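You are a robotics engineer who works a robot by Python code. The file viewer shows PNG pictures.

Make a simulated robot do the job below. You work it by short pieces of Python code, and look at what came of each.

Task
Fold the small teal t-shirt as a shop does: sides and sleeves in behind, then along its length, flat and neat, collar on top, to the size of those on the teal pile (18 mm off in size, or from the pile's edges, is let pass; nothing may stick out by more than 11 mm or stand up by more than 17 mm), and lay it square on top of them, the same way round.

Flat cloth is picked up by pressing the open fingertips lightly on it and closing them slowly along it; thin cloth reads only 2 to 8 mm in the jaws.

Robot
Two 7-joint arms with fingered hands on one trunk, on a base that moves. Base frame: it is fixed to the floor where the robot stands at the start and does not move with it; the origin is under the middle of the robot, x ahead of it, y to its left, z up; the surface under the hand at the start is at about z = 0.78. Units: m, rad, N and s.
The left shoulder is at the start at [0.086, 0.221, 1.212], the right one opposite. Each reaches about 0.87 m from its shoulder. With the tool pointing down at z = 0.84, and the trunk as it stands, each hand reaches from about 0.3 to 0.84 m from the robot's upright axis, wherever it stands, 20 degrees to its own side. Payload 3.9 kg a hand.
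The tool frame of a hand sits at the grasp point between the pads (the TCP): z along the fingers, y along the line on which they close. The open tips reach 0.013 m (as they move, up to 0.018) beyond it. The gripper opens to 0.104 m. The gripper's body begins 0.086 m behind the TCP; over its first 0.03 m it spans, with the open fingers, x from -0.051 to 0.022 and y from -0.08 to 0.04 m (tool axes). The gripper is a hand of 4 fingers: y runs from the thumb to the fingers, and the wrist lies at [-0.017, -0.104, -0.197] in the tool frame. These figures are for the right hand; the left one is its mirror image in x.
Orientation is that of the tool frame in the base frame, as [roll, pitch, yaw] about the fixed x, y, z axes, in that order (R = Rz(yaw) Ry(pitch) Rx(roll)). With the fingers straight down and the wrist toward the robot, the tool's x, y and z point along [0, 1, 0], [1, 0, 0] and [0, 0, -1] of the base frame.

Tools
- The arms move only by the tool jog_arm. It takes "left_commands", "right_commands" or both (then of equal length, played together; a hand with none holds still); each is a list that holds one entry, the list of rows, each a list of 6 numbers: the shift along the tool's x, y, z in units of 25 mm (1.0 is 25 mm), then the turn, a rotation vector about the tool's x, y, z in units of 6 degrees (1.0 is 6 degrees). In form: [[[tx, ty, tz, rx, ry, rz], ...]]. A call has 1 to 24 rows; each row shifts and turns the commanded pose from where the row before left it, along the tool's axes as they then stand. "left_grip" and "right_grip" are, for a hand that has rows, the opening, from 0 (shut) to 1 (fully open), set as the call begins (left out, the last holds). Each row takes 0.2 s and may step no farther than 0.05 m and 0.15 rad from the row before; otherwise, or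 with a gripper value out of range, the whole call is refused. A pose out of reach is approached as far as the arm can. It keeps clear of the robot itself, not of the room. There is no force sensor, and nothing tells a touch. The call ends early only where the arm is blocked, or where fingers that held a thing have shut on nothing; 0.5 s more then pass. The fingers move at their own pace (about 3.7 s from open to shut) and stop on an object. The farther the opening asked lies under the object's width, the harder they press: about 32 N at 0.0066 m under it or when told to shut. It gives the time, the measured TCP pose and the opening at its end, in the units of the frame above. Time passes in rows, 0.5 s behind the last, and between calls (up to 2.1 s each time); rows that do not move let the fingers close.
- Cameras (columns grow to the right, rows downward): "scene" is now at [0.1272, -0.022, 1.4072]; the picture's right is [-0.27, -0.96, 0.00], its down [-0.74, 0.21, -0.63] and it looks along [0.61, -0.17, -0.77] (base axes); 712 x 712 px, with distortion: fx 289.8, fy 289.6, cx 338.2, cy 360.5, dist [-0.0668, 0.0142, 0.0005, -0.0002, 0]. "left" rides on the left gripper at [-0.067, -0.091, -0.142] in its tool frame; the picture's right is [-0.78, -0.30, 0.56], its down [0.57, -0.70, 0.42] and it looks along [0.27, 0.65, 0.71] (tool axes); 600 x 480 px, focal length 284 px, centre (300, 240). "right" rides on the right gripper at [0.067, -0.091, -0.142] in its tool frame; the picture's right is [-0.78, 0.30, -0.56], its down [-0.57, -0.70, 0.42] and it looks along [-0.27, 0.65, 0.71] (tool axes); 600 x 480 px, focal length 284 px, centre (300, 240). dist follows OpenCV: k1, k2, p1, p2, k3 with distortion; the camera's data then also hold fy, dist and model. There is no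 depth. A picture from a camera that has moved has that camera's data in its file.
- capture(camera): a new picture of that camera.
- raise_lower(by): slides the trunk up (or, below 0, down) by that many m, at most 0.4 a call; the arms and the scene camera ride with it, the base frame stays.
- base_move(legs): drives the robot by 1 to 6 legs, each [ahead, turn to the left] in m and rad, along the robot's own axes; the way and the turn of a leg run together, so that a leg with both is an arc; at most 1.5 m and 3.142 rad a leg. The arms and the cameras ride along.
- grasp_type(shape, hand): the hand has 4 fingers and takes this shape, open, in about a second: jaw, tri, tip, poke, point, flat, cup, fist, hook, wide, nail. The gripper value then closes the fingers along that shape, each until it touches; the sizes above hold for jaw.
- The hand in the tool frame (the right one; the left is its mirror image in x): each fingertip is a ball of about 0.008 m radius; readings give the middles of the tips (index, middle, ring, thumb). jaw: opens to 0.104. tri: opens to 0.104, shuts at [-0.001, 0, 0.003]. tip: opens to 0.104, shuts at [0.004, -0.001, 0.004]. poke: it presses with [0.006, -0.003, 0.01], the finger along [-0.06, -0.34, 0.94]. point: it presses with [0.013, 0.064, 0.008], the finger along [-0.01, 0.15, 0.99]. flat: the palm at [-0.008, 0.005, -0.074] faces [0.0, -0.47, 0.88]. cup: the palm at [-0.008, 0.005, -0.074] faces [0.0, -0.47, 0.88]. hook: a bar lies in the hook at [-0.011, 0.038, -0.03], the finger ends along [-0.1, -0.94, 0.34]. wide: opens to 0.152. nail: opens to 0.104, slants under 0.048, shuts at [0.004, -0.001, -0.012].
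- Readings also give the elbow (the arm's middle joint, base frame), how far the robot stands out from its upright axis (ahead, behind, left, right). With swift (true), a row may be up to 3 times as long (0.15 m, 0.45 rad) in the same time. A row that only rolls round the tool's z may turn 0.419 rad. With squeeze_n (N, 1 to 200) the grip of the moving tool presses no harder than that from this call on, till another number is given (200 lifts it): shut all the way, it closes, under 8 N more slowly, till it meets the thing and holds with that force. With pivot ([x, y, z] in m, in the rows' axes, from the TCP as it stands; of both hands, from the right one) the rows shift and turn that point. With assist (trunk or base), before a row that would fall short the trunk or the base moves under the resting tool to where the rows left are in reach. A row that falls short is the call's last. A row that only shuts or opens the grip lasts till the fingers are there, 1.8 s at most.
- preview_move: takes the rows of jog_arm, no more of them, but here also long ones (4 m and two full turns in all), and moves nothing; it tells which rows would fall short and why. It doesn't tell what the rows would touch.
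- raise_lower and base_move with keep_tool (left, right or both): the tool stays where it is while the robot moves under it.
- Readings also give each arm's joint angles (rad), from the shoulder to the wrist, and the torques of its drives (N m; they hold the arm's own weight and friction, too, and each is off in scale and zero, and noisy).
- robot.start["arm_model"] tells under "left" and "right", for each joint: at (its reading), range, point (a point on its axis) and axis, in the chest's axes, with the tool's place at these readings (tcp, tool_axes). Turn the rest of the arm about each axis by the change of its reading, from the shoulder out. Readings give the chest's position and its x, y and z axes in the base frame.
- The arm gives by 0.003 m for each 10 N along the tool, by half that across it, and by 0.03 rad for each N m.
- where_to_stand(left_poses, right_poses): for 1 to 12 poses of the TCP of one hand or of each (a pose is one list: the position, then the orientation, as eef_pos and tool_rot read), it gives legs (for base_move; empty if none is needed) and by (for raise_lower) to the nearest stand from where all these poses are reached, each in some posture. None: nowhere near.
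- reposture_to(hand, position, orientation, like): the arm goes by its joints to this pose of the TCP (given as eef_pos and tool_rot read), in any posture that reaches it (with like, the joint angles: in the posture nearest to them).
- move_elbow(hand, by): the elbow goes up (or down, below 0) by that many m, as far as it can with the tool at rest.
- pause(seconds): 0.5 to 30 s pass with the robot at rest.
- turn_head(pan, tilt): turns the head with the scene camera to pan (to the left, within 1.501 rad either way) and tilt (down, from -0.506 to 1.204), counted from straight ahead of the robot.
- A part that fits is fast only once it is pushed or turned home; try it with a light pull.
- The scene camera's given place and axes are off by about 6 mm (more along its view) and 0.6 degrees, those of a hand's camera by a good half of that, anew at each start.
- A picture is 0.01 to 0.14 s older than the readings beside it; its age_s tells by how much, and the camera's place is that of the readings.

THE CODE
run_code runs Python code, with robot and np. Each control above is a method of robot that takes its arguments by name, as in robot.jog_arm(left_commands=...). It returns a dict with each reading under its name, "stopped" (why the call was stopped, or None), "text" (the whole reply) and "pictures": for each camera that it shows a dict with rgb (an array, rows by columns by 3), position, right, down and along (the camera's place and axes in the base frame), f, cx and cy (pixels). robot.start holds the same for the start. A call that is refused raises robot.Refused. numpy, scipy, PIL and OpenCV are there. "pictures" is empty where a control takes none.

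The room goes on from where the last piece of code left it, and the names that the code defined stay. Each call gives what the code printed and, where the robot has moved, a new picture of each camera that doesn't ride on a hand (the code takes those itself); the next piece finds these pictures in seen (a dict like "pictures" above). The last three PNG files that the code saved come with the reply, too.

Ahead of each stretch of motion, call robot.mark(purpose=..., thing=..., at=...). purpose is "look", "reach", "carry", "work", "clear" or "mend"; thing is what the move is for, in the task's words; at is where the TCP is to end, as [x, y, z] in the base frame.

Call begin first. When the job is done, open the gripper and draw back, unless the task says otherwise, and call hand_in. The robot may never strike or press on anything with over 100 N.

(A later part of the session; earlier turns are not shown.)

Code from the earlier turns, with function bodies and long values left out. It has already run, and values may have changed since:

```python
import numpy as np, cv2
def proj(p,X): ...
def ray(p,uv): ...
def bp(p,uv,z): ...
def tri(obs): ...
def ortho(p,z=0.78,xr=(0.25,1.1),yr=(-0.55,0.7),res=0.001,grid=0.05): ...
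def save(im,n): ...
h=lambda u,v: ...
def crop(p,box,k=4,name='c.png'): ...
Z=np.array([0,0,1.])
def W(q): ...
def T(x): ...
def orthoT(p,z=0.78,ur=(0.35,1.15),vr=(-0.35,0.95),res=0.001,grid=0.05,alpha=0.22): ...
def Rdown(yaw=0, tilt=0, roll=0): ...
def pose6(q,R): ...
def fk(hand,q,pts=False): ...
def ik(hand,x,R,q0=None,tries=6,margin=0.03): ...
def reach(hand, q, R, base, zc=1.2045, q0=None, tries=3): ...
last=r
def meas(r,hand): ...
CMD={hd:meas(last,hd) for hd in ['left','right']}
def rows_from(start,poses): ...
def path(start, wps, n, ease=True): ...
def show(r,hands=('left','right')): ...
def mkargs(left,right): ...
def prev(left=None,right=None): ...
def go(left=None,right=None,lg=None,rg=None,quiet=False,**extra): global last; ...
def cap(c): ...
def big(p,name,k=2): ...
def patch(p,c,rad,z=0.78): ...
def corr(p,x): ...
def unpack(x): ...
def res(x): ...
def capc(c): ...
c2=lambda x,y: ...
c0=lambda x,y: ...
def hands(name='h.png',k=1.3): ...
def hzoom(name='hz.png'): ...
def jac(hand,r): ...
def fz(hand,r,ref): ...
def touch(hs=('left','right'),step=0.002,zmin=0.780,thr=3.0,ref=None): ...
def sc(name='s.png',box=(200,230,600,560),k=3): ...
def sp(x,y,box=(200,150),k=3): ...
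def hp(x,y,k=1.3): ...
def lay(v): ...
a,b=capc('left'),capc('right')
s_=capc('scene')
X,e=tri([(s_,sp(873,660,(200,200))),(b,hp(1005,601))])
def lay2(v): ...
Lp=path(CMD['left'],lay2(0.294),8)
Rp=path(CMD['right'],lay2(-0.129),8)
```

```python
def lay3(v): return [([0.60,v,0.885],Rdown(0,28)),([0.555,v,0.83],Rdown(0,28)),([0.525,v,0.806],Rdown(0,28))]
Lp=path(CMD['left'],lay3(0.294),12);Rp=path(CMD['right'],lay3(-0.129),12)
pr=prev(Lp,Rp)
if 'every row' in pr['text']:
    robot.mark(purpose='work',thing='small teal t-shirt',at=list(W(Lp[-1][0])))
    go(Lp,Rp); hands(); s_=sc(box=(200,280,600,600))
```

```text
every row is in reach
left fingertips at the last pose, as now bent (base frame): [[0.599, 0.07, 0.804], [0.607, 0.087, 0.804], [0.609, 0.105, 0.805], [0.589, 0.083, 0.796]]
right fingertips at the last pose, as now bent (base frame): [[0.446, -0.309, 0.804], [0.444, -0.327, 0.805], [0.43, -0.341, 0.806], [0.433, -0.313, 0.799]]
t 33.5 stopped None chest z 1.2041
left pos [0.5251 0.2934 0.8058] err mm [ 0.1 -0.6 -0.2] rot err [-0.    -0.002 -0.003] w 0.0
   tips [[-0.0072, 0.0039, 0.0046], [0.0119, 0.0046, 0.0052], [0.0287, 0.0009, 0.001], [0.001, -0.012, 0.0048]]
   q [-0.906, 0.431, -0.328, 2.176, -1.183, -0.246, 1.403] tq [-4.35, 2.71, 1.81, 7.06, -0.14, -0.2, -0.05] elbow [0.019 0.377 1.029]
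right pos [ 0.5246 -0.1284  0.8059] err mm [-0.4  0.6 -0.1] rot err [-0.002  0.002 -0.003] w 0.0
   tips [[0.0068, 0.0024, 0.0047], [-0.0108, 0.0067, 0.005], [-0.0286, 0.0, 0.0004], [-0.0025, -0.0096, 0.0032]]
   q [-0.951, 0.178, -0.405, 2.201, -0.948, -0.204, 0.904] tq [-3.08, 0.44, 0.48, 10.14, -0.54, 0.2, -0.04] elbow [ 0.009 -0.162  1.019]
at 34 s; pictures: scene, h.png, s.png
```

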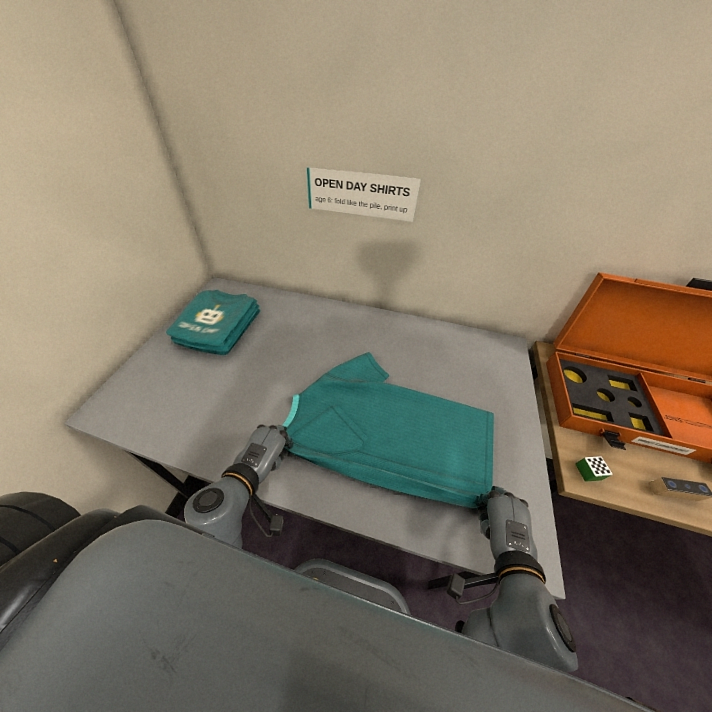

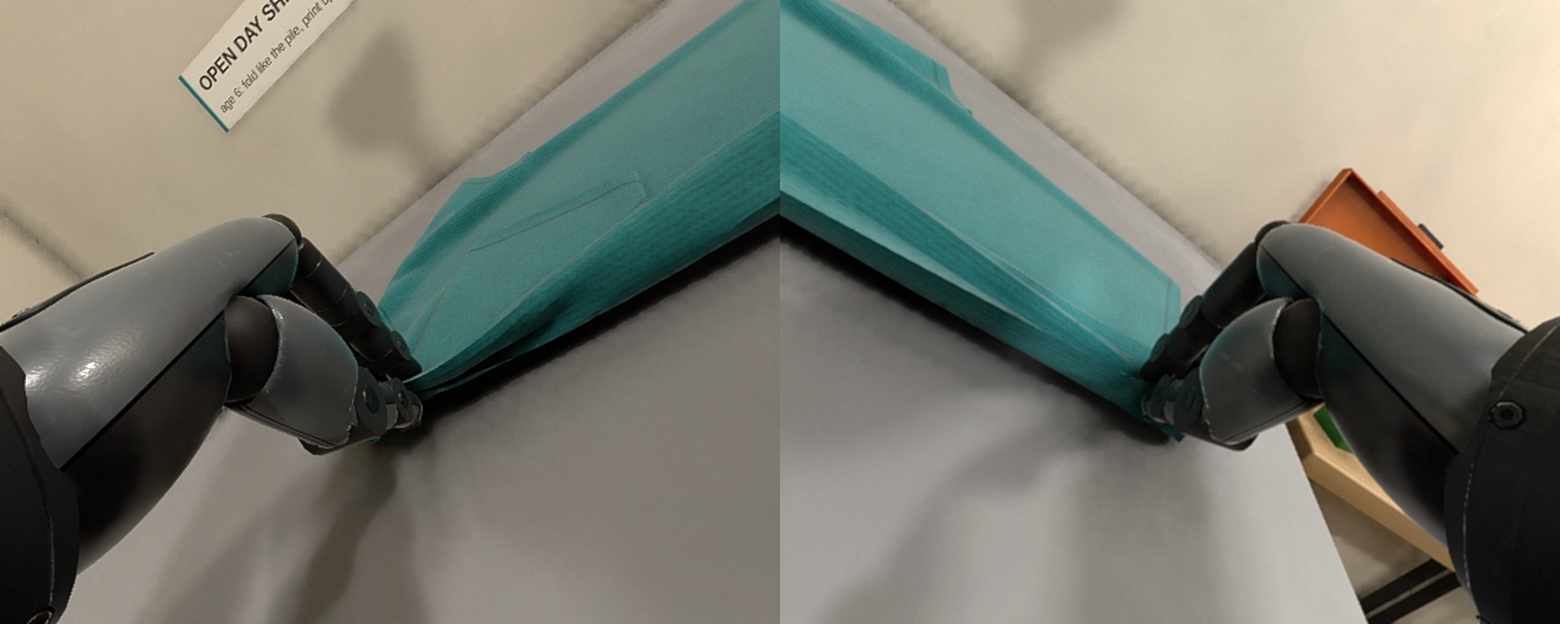

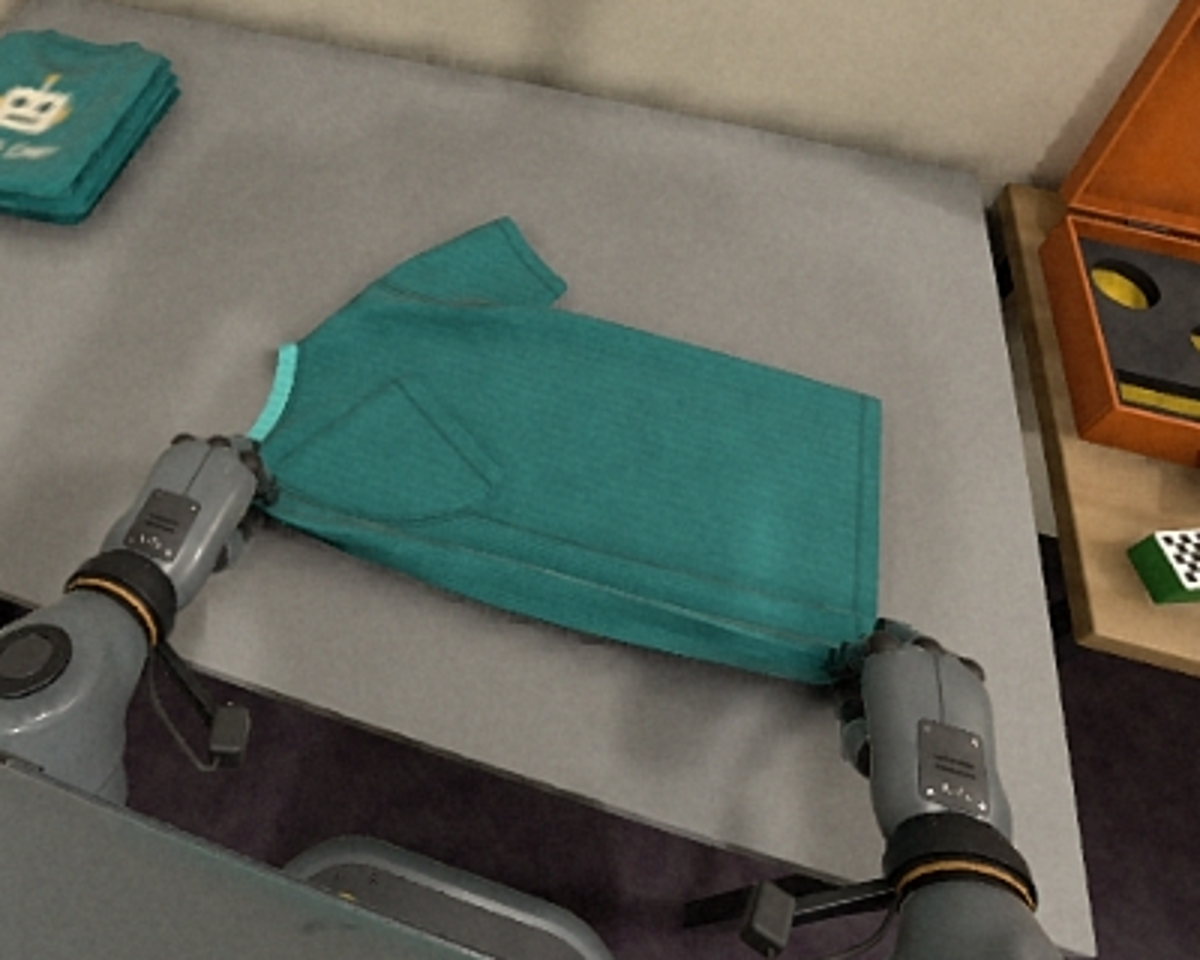

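```python
robot.mark(purpose='clear',thing='small teal t-shirt',at=list(W([0.53,0.36,0.90])))
go([CMD['left']],[CMD['right']],lg=0.3,rg=0.3,quiet=True)
Lp=path(CMD['left'],[([0.51,0.315,0.815],Rdown(0,27)),([0.505,0.35,0.85],Rdown(0,20)),([0.54,0.37,0.90],Rdown(0,10))],9)
Rp=path(CMD['right'],[([0.51,-0.15,0.815],Rdown(0,27)),([0.505,-0.18,0.85],Rdown(0,20)),([0.54,-0.19,0.90],Rdown(0,10))],9)
pr=prev(Lp,Rp)
go(Lp,Rp); hands(); s_=sc(box=(200,280,600,600))
save(orthoT(s_,0.785,(0.42,0.98),(-0.25,0.45),0.0005,0.02,0.12),'o.png')
```

```text
right hand would fall short: row 6, 7, 8, 9 (row 6: joint 4 at its end (1 is at the shoulder); short by 0.004 m and 0.017 rad; another posture of the arm reaches the last pose; with assist the robot looks for a place from which the rows are in reach)
left fingertips at the last pose, as now bent (base frame): [[0.657, 0.127, 0.9], [0.664, 0.146, 0.9], [0.672, 0.165, 0.904], [0.616, 0.153, 0.893]]
right fingertips at the last pose, as now bent (base frame): [[0.458, -0.377, 0.901], [0.45, -0.395, 0.901], [0.442, -0.415, 0.905], [0.409, -0.367, 0.893]]
t 38.4 stopped None chest z 1.2041
left pos [0.5102 0.3605 0.8677] err mm [-29.8  -9.5 -32.3] rot err [-0.003 -0.106  0.   ] w 0.0334
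   tips [[-0.0091, 0.0232, 0.004], [0.0108, 0.0236, 0.004], [0.0315, 0.0243, -0.0003], [0.0001, -0.025, 0.0023]]
   q [-0.325, 2.005, -0.892, 2.482, -0.848, -0.857, 2.438] tq [3.71, 9.9, 2.78, 3.23, -0.13, -0.79, -0.06] elbow [0.263 0.565 1.299]
right pos [ 0.5095 -0.1836  0.8663] err mm [-30.5   6.4 -33.7] rot err [-0.    -0.119 -0.   ] w 0.0321
   tips [[0.0086, 0.0227, 0.0047], [-0.0113, 0.0239, 0.0043], [-0.0321, 0.0241, 0.0001], [0.0006, -0.0239, 0.0035]]
   q [-0.883, 1.107, -0.323, 2.512, -0.609, -0.693, 1.398] tq [-1.06, 3.21, 3.24, 8.25, -0.93, 0.23, 0.05] elbow [ 0.083 -0.39   1.125]
at 38 s; pictures: scene, h.png, s.png, o.png
```

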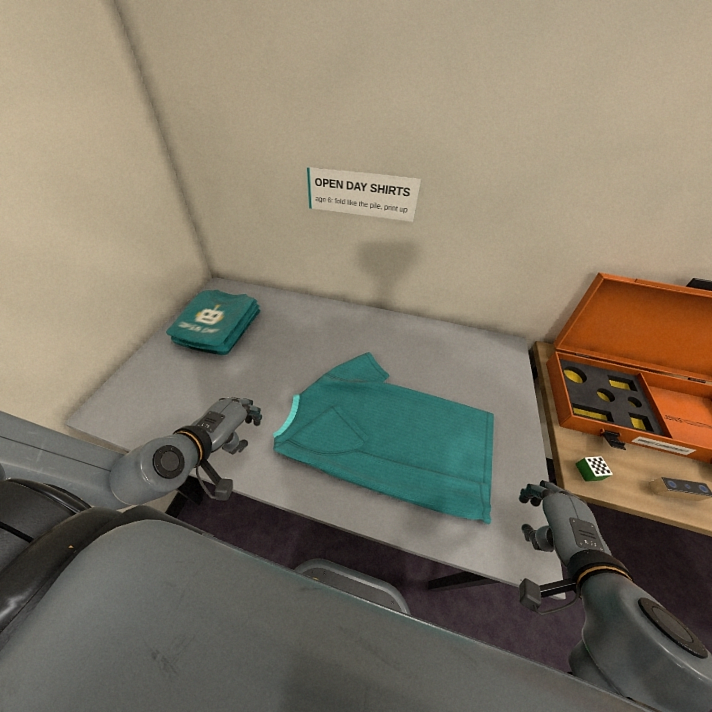

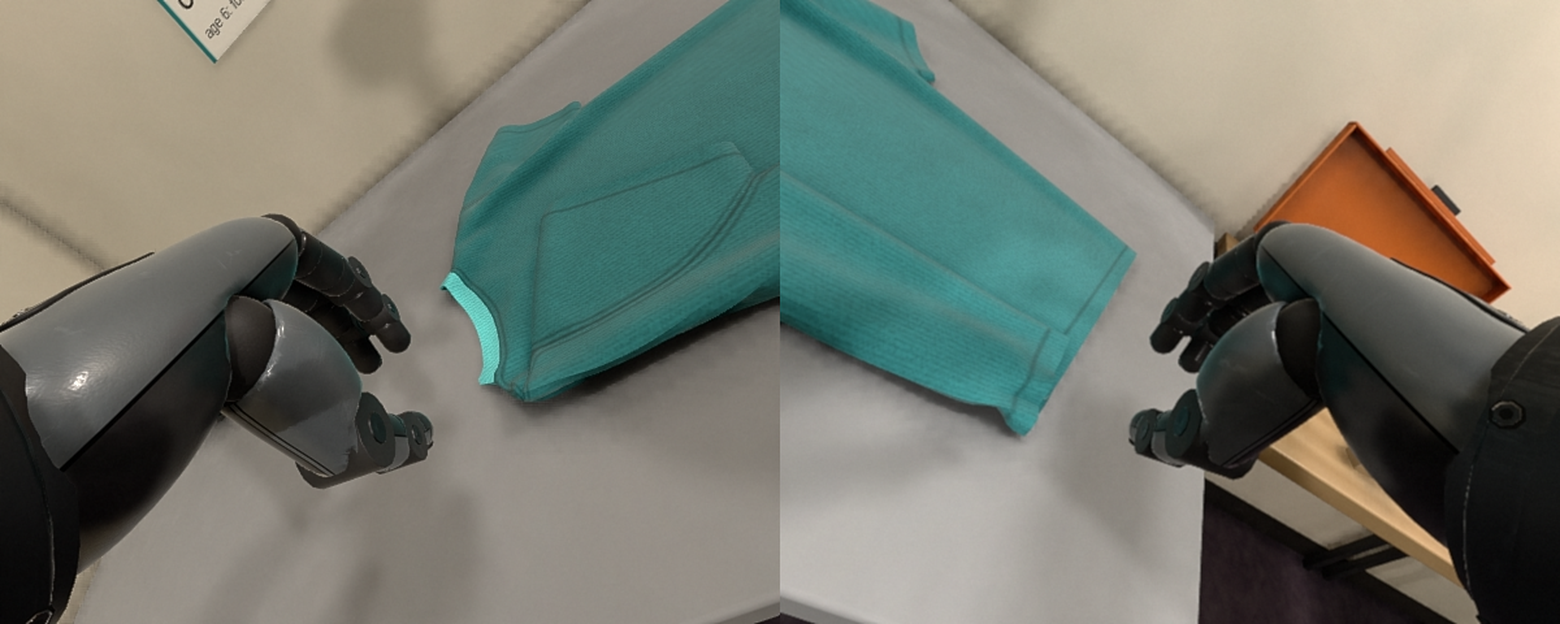

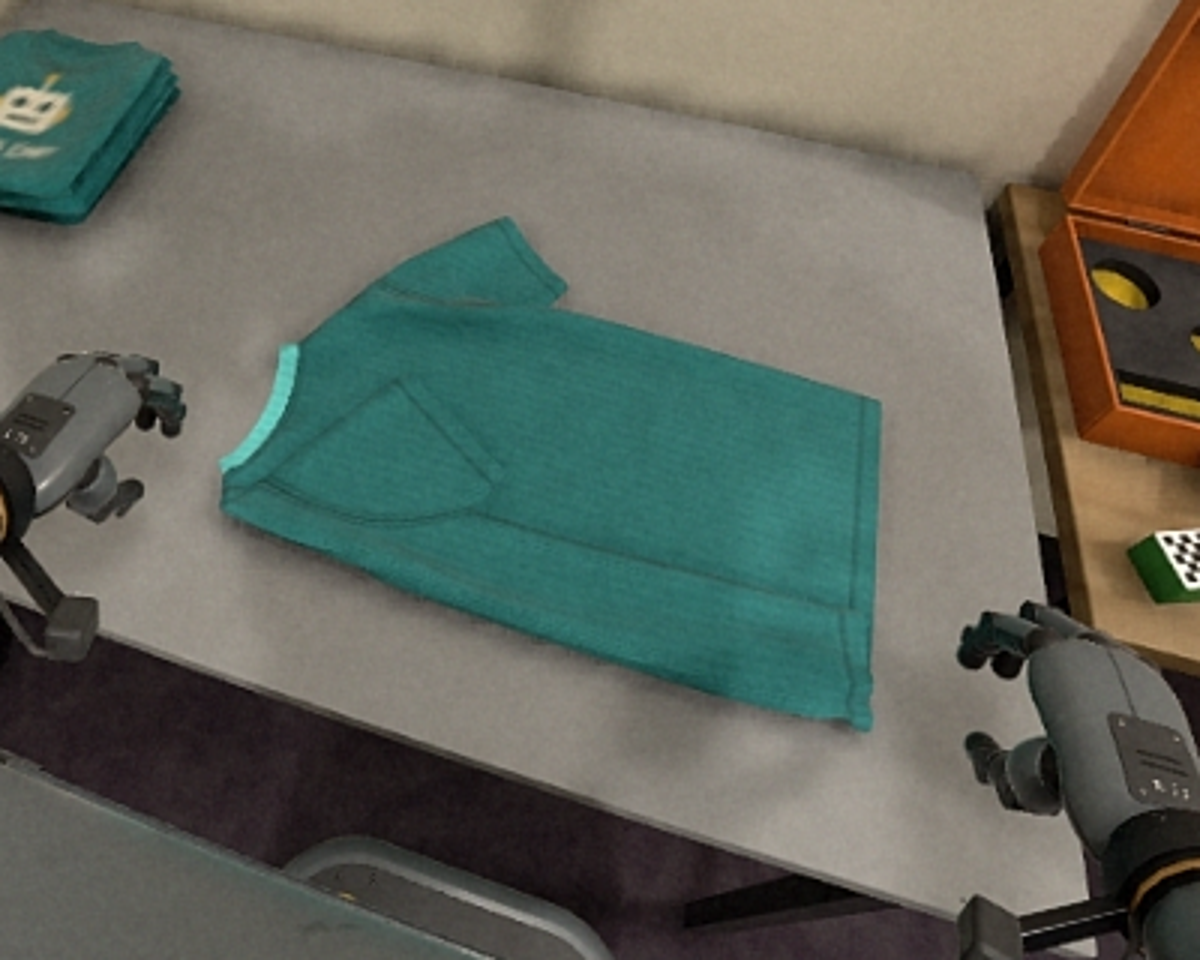

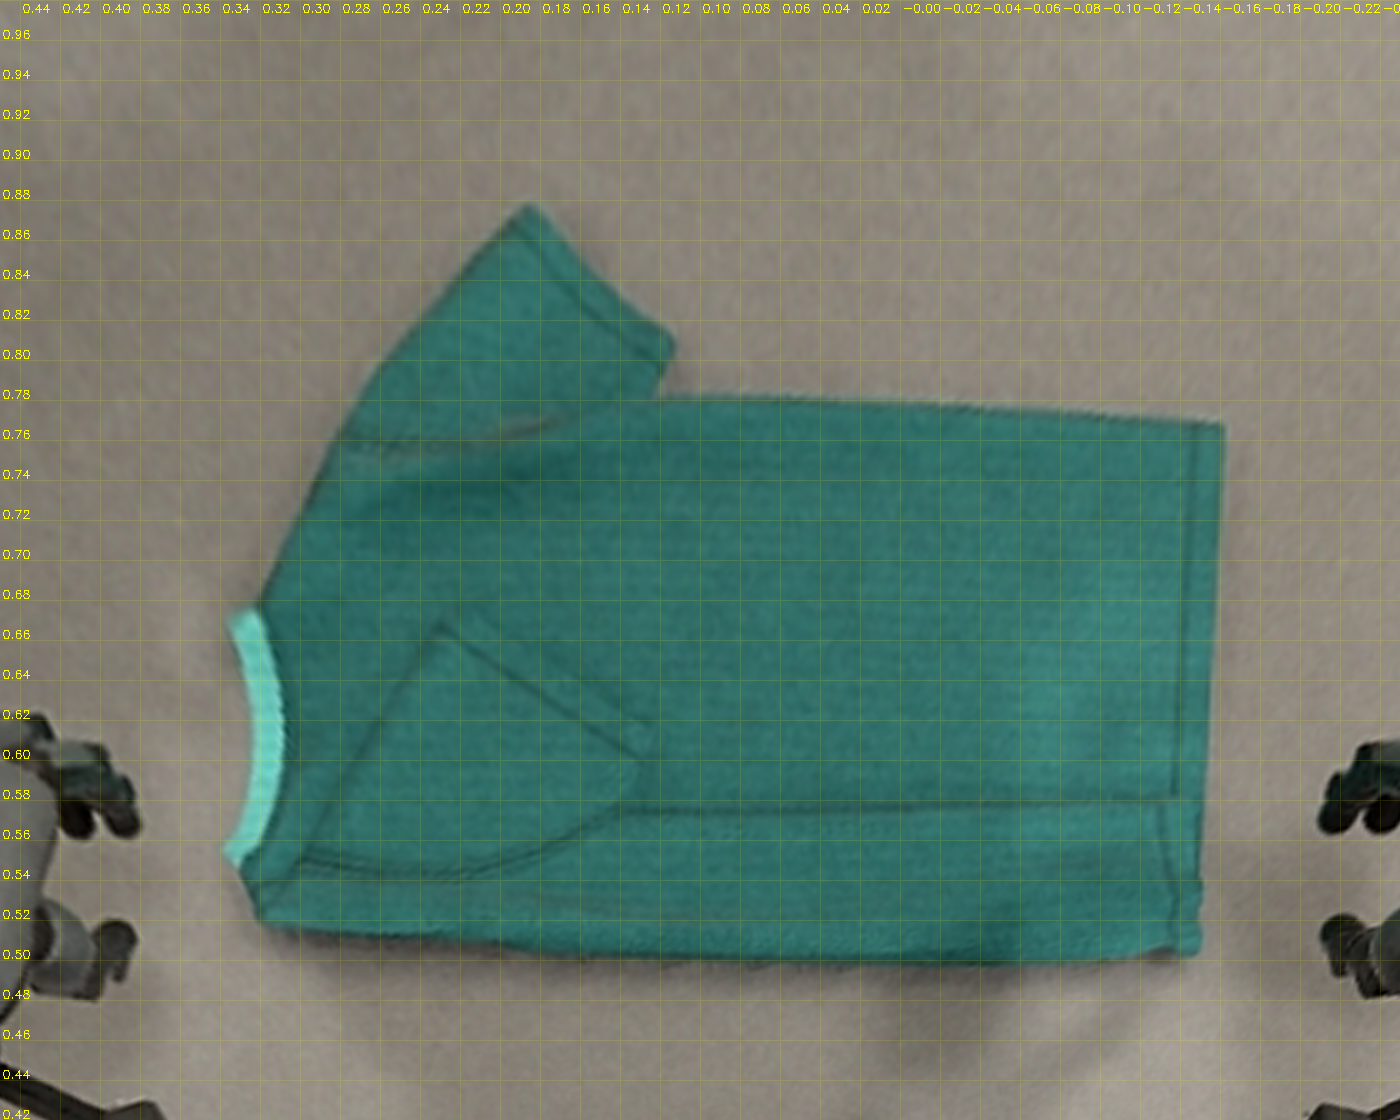

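```python
print(last['text'])
CMD={hd:meas(last,hd) for hd in ['left','right']}
a,b=capc('left'),capc('right')
crop(a,(320,60,600,330),5,'l.png'); crop(b,(0,0,300,350),4,'r.png')
save(np.vstack([orthoT(a,0.785,(0.46,0.9),(-0.2,0.4),0.0006,0.02,0.12),orthoT(b,0.785,(0.46,0.9),(-0.2,0.4),0.0006,0.02,0.12)]),'o.png')
```

```text
t: 38.4
left_eef_pos: [0.6073, 0.1463, 0.8677]
left_tool_rot: [2.861, 0.003, 1.192]
left_gripper_width: 0.0334
left_shape: jaw
left_fingertips: [[-0.0091, 0.0232, 0.004], [0.0108, 0.0236, 0.004], [0.0315, 0.0243, -0.0003], [0.0001, -0.025, 0.0023]]
left_joint angles: [-0.325, 2.005, -0.892, 2.482, -0.848, -0.857, 2.438]
left_joint torques: [3.71, 9.9, 2.78, 3.23, -0.13, -0.79, -0.06]
left_elbow: [0.4529, 0.4279, 1.2992]
right_eef_pos: [0.4055, -0.359, 0.8663]
right_tool_rot: [2.848, 0.0, 1.192]
right_gripper_width: 0.0321
right_shape: jaw
right_fingertips: [[0.0086, 0.0227, 0.0047], [-0.0113, 0.0239, 0.0043], [-0.0321, 0.0241, 0.0001], [0.0006, -0.0239, 0.0035]]
right_joint angles: [-0.883, 1.107, -0.323, 2.512, -0.609, -0.693, 1.398]
right_joint torques: [-1.06, 3.21, 3.24, 8.25, -0.93, 0.23, 0.05]
right_elbow: [-0.067, -0.3932, 1.125]
right hand out of reach, approached as far as the arm can: row 6 (row 6: joint 4 at its end (1 is at the shoulder); short by 0.004 m and 0.017 rad)
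left joints allow a turn about the tool's z of: [0.698, -0.175]
right joints allow a turn about the tool's z of: [0.0, -3.316]
trunk travel left (down, up): [-0.657, 0.283]
robot x, y, heading: [0.1844, -0.0001, -0.38]
stands out: [0.39, 0.24, 0.57, 0.54]
chest position: [0.1862, 0.0012, 1.2041]
chest axes: [[0.9271, -0.3747, 0.0008], [0.3747, 0.9271, -0.001], [-0.0003, 0.0012, 1.0]]
head pan, tilt: [0.3, 0.85]
at 38 s; pictures: l.png, r.png, o.png
```

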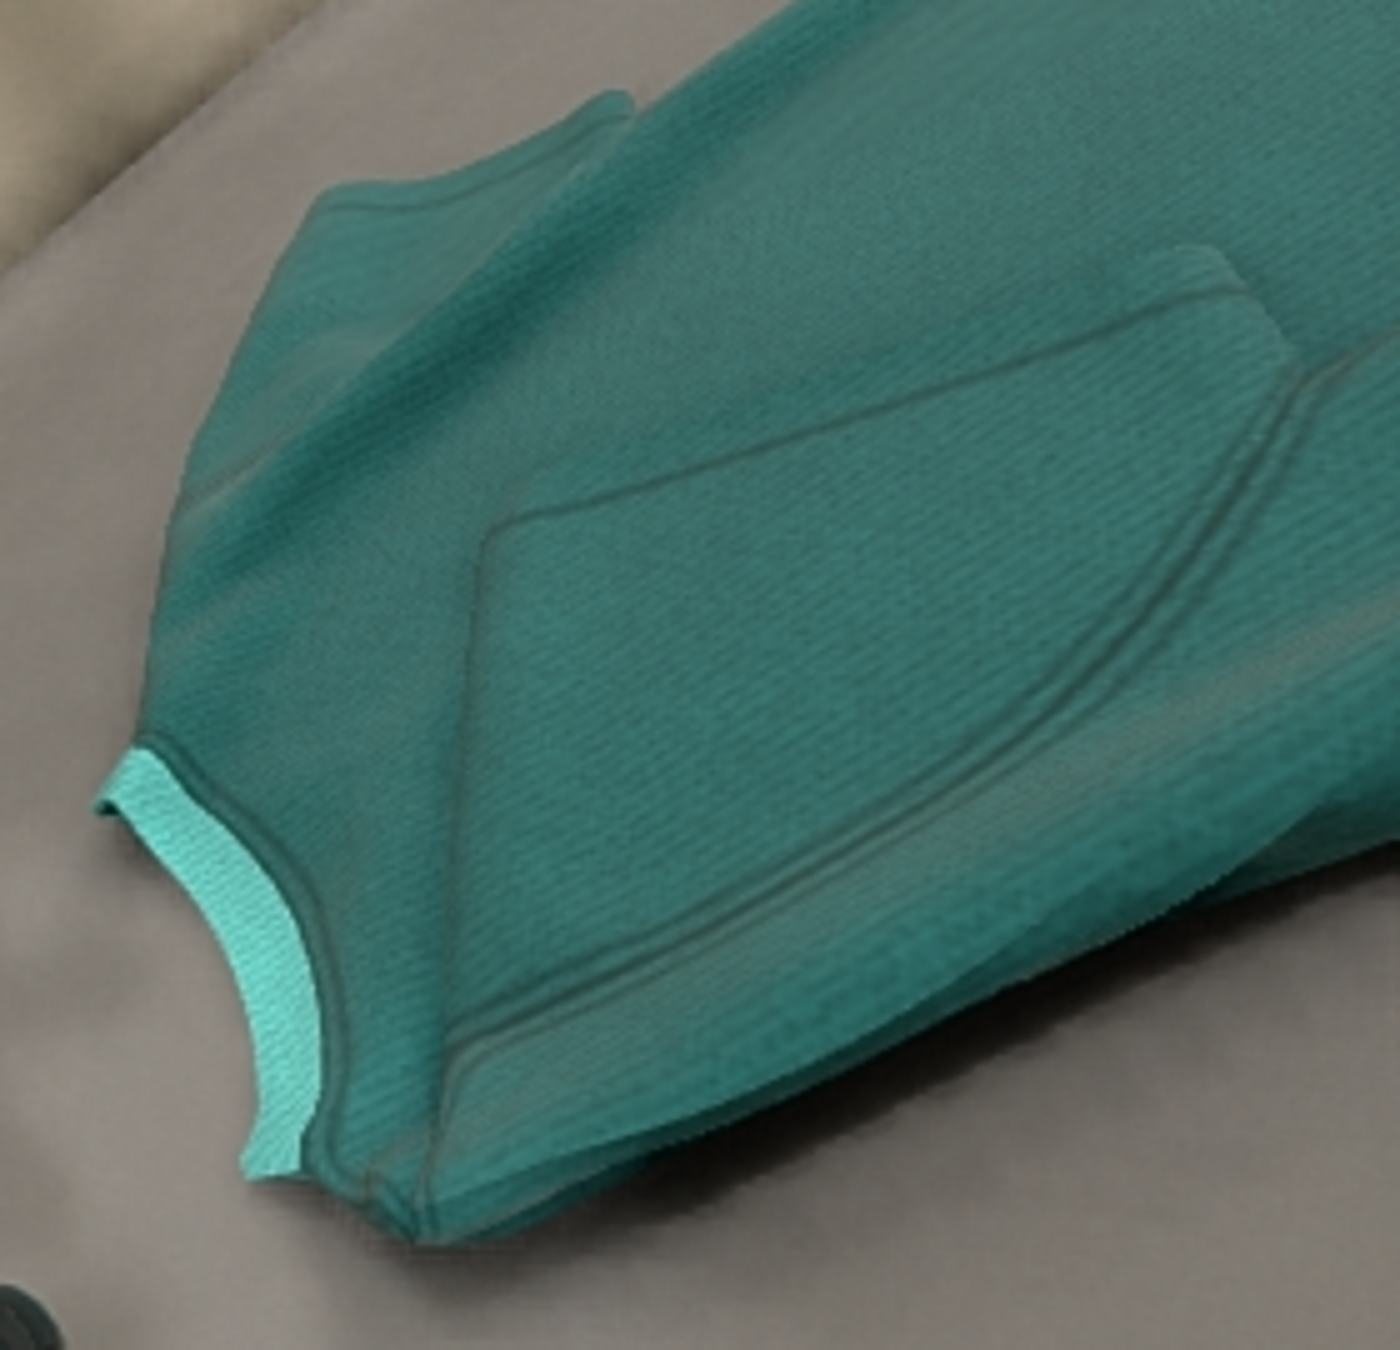

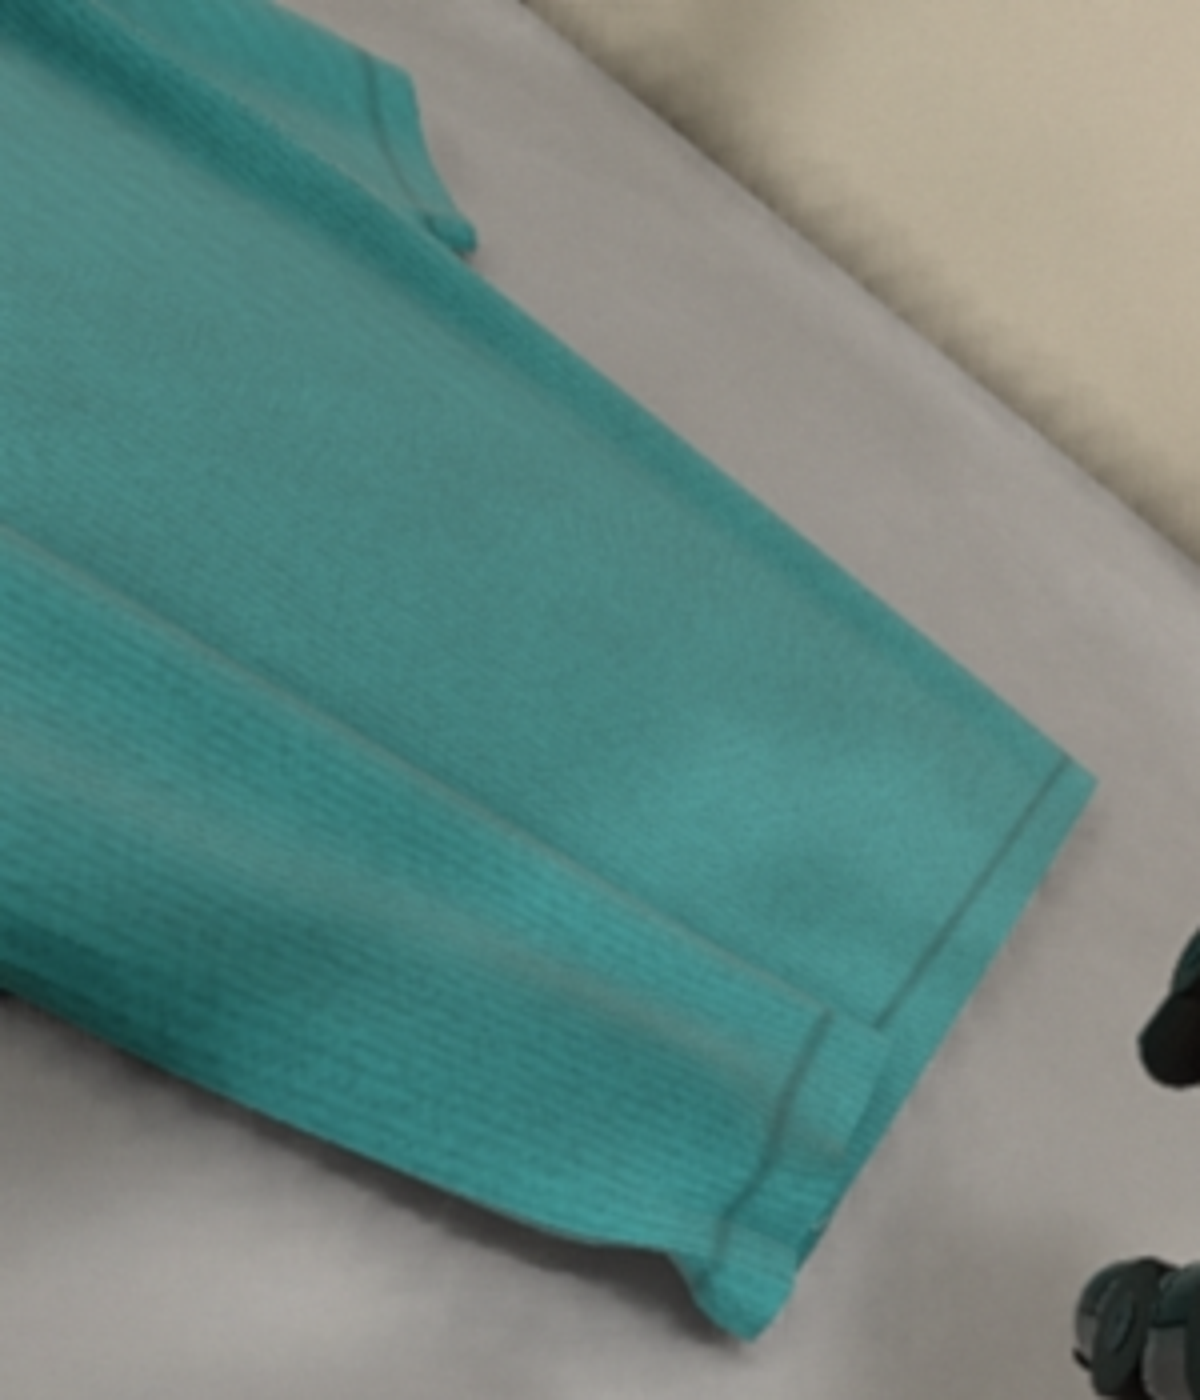

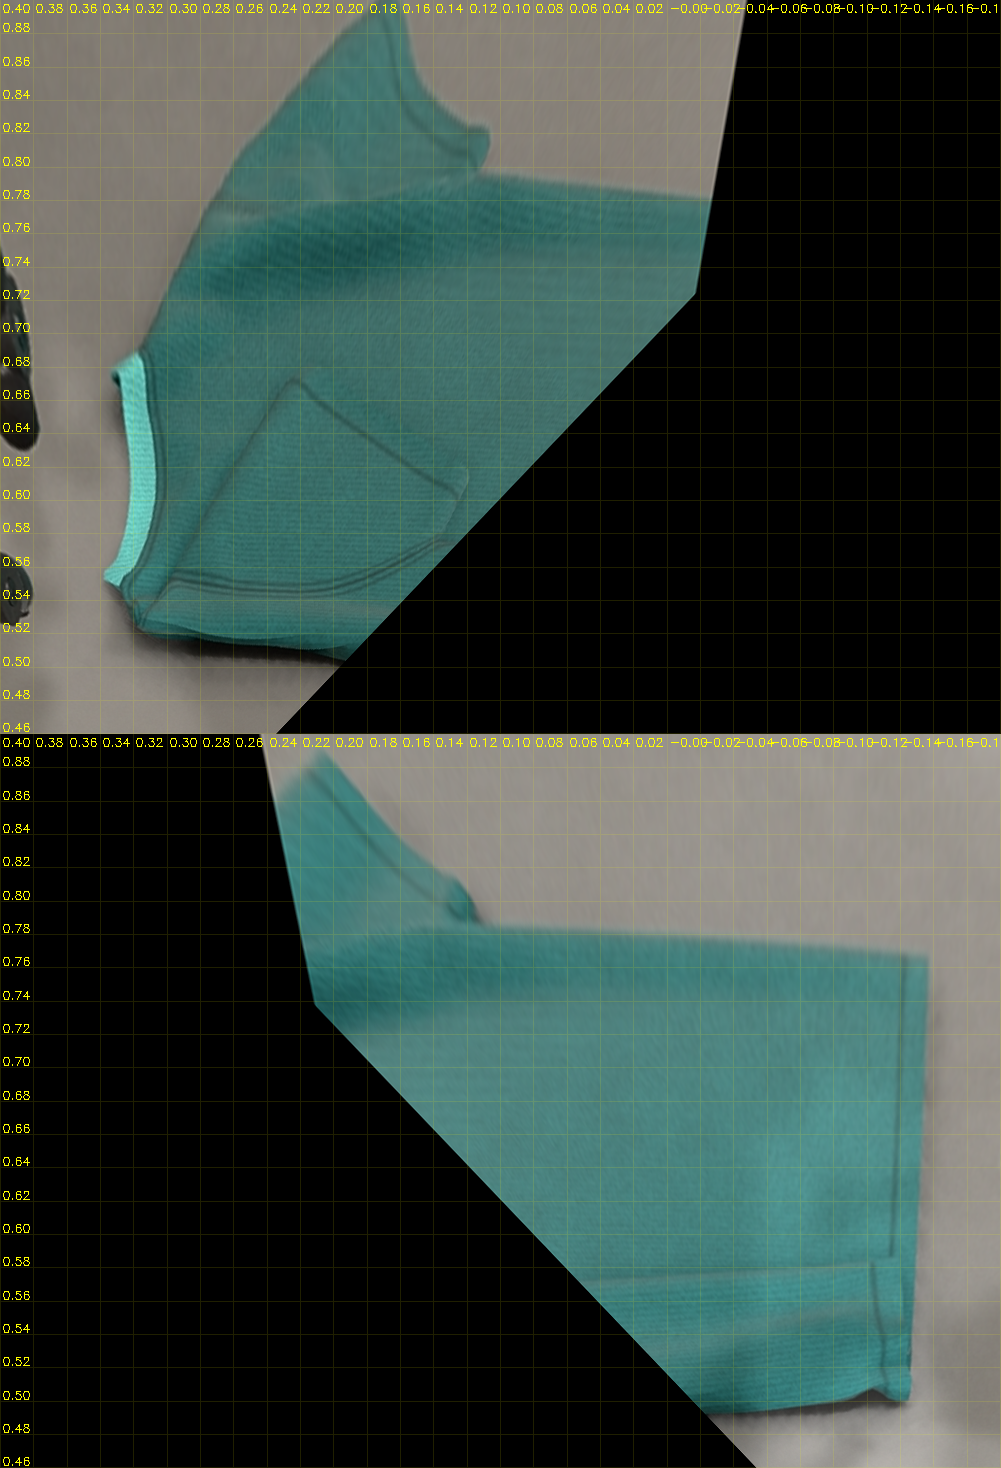

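```python
def ok(pr): return 'every row is in reach' in pr['text']
Lp=path(CMD['left'],[([0.66,0.31,0.89],Rdown(0,8)),([0.80,0.225,0.865],Rdown()),([0.841,0.205,0.82],Rdown())],14)
Rp=path(CMD['right'],[([0.62,-0.165,0.87],Rdown(0,10)),([0.715,-0.142,0.855],Rdown()),([0.742,-0.136,0.82],Rdown())],14)
if ok(prev(Lp,Rp)):
    robot.mark(purpose='reach',thing='small teal t-shirt',at=list(W(Lp[-1][0])))
    go(Lp,Rp,lg=0.3,rg=0.28); a,b=hands()
    save(np.hstack([orthoT(a,0.785,(0.7,0.92),(0.08,0.3),0.0003,0.02,0.15),orthoT(b,0.783,(0.62,0.84),(-0.22,0.0),0.0003,0.02,0.15)]),'o.png')
```

```text
every row is in reach
left fingertips at the last pose, as now bent (base frame): [[0.876, -0.138, 0.817], [0.884, -0.119, 0.817], [0.892, -0.1, 0.821], [0.835, -0.112, 0.819]]
right fingertips at the last pose, as now bent (base frame): [[0.664, -0.402, 0.816], [0.658, -0.421, 0.816], [0.65, -0.441, 0.82], [0.617, -0.393, 0.817]]
t 41.8 stopped None chest z 1.2052
left pos [0.8419 0.2054 0.8209] err mm [0.9 0.4 0.9] rot err [ 0.003 -0.002 -0.   ] w 0.0334
   tips [[-0.0091, 0.0232, 0.004], [0.0108, 0.0236, 0.004], [0.0315, 0.0243, -0.0003], [0.0001, -0.025, 0.0023]]
   q [0.789, 0.73, -1.086, 1.518, 0.475, -1.018, 1.112] tq [17.24, 6.52, 7.55, 3.76, -0.95, 0.45, 0.01] elbow [0.464 0.434 1.065]
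right pos [ 0.7423 -0.1372  0.8198] err mm [ 0.3 -1.2 -0.2] rot err [ 0.002 -0.004  0.002] w 0.0291
   tips [[0.0091, 0.0218, 0.0041], [-0.0111, 0.0237, 0.0031], [-0.0312, 0.0227, 0.0002], [0.0003, -0.0235, 0.0034]]
   q [0.36, 0.899, -0.791, 1.918, 0.337, -1.087, 1.007] tq [12.57, 4.89, 8.23, 6.43, -1.18, 0.6, 0.13] elbow [ 0.356 -0.361  1.032]
at 42 s; pictures: scene, h.png, o.png
```

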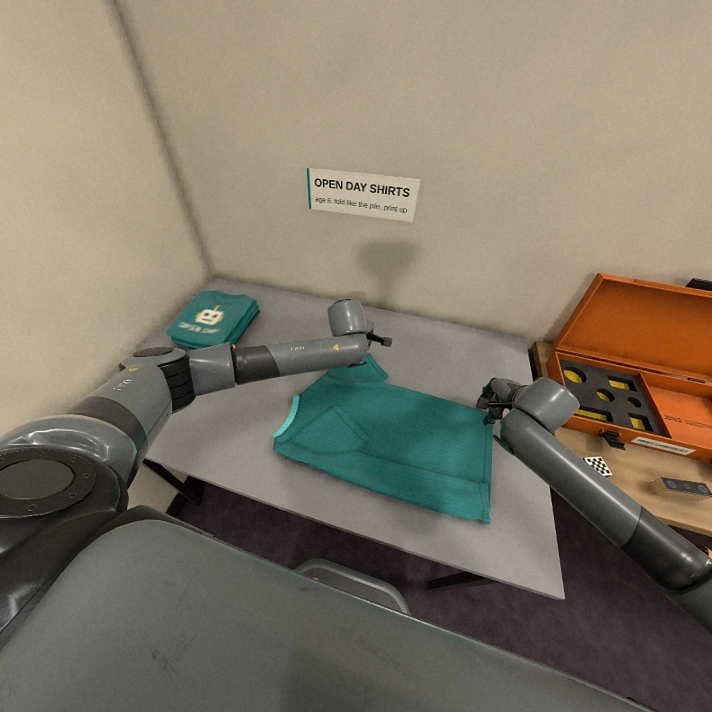

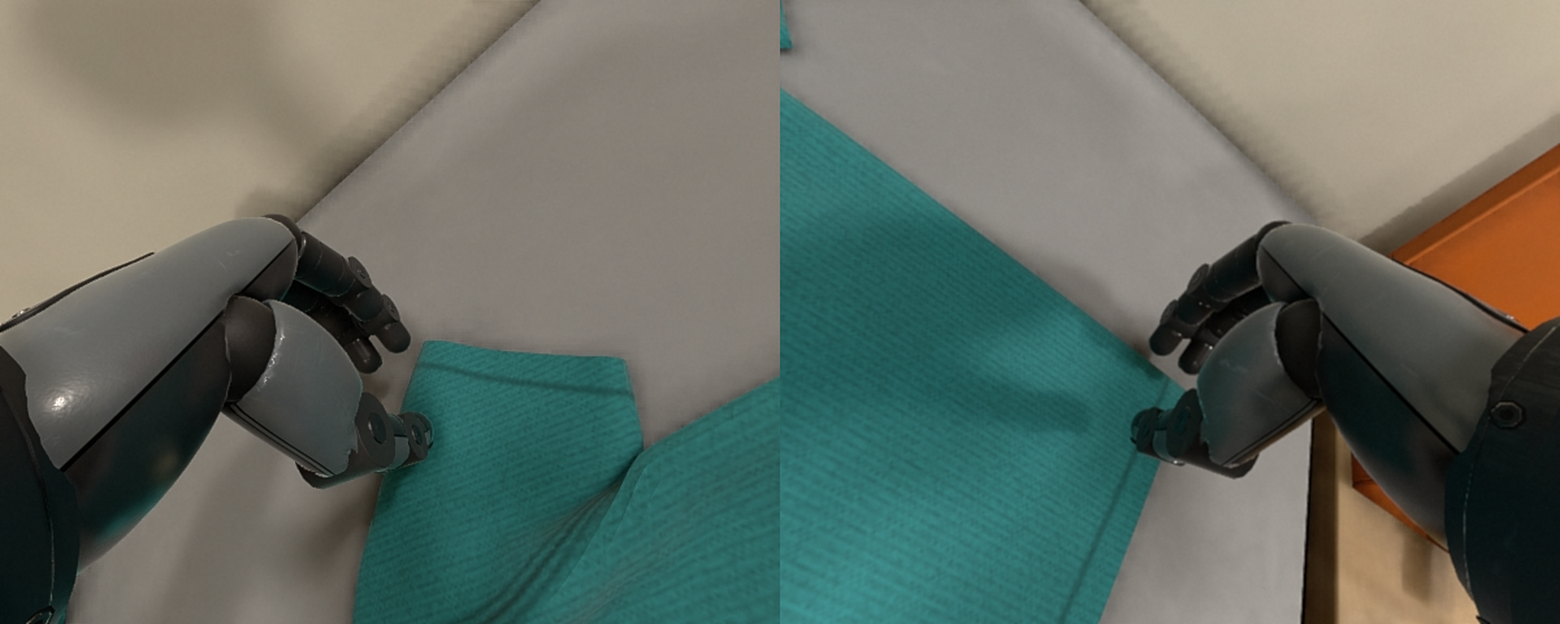

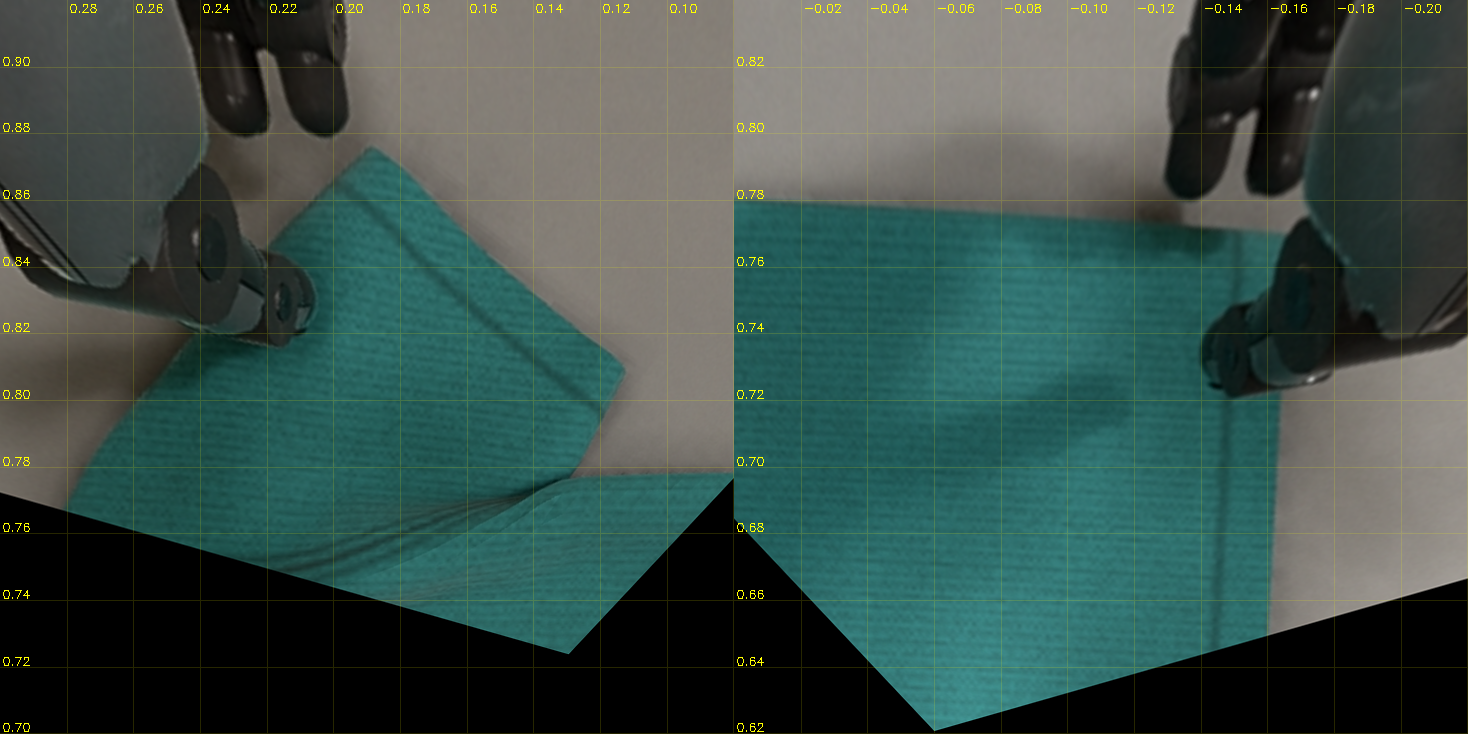

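```python
ref0=last
gl=np.array([0.840,0.188,0]);gr=np.array([0.744,-0.139,0])
robot.mark(purpose='reach',thing='small teal t-shirt',at=list(W(gl+Z*0.791)))
r=go(path(CMD['left'],[(gl+Z*0.805,Rdown()),(gl+Z*0.791,Rdown())],5),path(CMD['right'],[(gr+Z*0.805,Rdown()),(gr+Z*0.790,Rdown())],5))
F={hd:fz(hd,r,ref0) for hd in ['left','right']}; print(F)
def lag(hd): return meas(last,hd)[0][2]-CMD[hd][0][2]
def seat(hs,need=0.0022,zmin=0.783):
    for _ in range(5):
        todo=[hd for hd in hs if lag(hd)<need and CMD[hd][0][2]>zmin]
        if not todo: break
        go(**{hd:[(CMD[hd][0]-Z*0.002,CMD[hd][1])] for hd in todo},quiet=True)
    print({hd:(round(CMD[hd][0][2],4),round(lag(hd),4)) for hd in hs})
seat(['left','right'])
hzoom('h0.png')
robot.mark(purpose='work',thing='small teal t-shirt',at=list(W(CMD['left'][0])))
go([CMD['left']]*2,[CMD['right']]*2,lg=0,rg=0); hands(); hzoom()
```

```text
t 43.3 stopped None chest z 1.2041
left pos [0.8401 0.1875 0.7942] err mm [ 0.1 -0.5  3.2] rot err [ 0.003 -0.004 -0.   ] w 0.0295
   tips [[-0.0094, 0.0209, 0.0043], [0.0109, 0.0216, 0.0036], [0.0313, 0.0207, 0.0002], [0.0003, -0.0198, 0.0018]]
   q [0.791, 0.663, -1.131, 1.442, 0.428, -0.979, 1.154] tq [15.71, 5.7, 6.25, 3.2, -0.61, 0.25, 0.0] elbow [0.467 0.419 1.053]
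right pos [ 0.7454 -0.1399  0.7935] err mm [ 1.4 -0.9  3.5] rot err [ 0.004 -0.006  0.002] w 0.0299
   tips [[0.0091, 0.0218, 0.0041], [-0.0111, 0.0237, 0.0031], [-0.0312, 0.0227, 0.0002], [-0.0013, -0.0232, 0.0037]]
   q [0.346, 0.864, -0.81, 1.845, 0.3, -1.026, 1.005] tq [10.39, 3.94, 5.18, 4.75, -0.31, 0.21, 0.03] elbow [ 0.354 -0.354  1.023]
{'left': 3.089556753376981, 'right': 6.715700501562619}
{'left': (np.float64(0.791), np.float64(0.0032)), 'right': (np.float64(0.79), np.float64(0.0035))}
t 45.5 stopped None chest z 1.204
left pos [0.8407 0.1881 0.7935] err mm [0.7 0.1 2.5] rot err [ 0.003 -0.004 -0.   ] w 0.0059
   tips [[-0.0081, 0.0102, 0.003], [0.0113, 0.0096, 0.0028], [0.0299, 0.0056, -0.0002], [-0.0011, -0.003, -0.0015]]
   q [0.791, 0.663, -1.131, 1.442, 0.426, -0.979, 1.154] tq [16.0, 5.79, 6.27, 3.21, -0.5, 0.21, -0.07] elbow [0.467 0.419 1.053]
right pos [ 0.7452 -0.1391  0.7933] err mm [ 1.2 -0.1  3.3] rot err [ 0.004 -0.008  0.002] w 0.0
   tips [[0.0069, 0.0032, 0.0036], [-0.0116, 0.0034, 0.0038], [-0.0292, 0.0009, -0.0005], [-0.0009, -0.0058, 0.002]]
   q [0.346, 0.864, -0.812, 1.847, 0.298, -1.026, 1.007] tq [9.97, 4.35, 5.99, 3.9, -0.74, 0.09, 0.0] elbow [ 0.354 -0.354  1.022]
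at 46 s; pictures: scene, h0.png, h.png, hz.png
```

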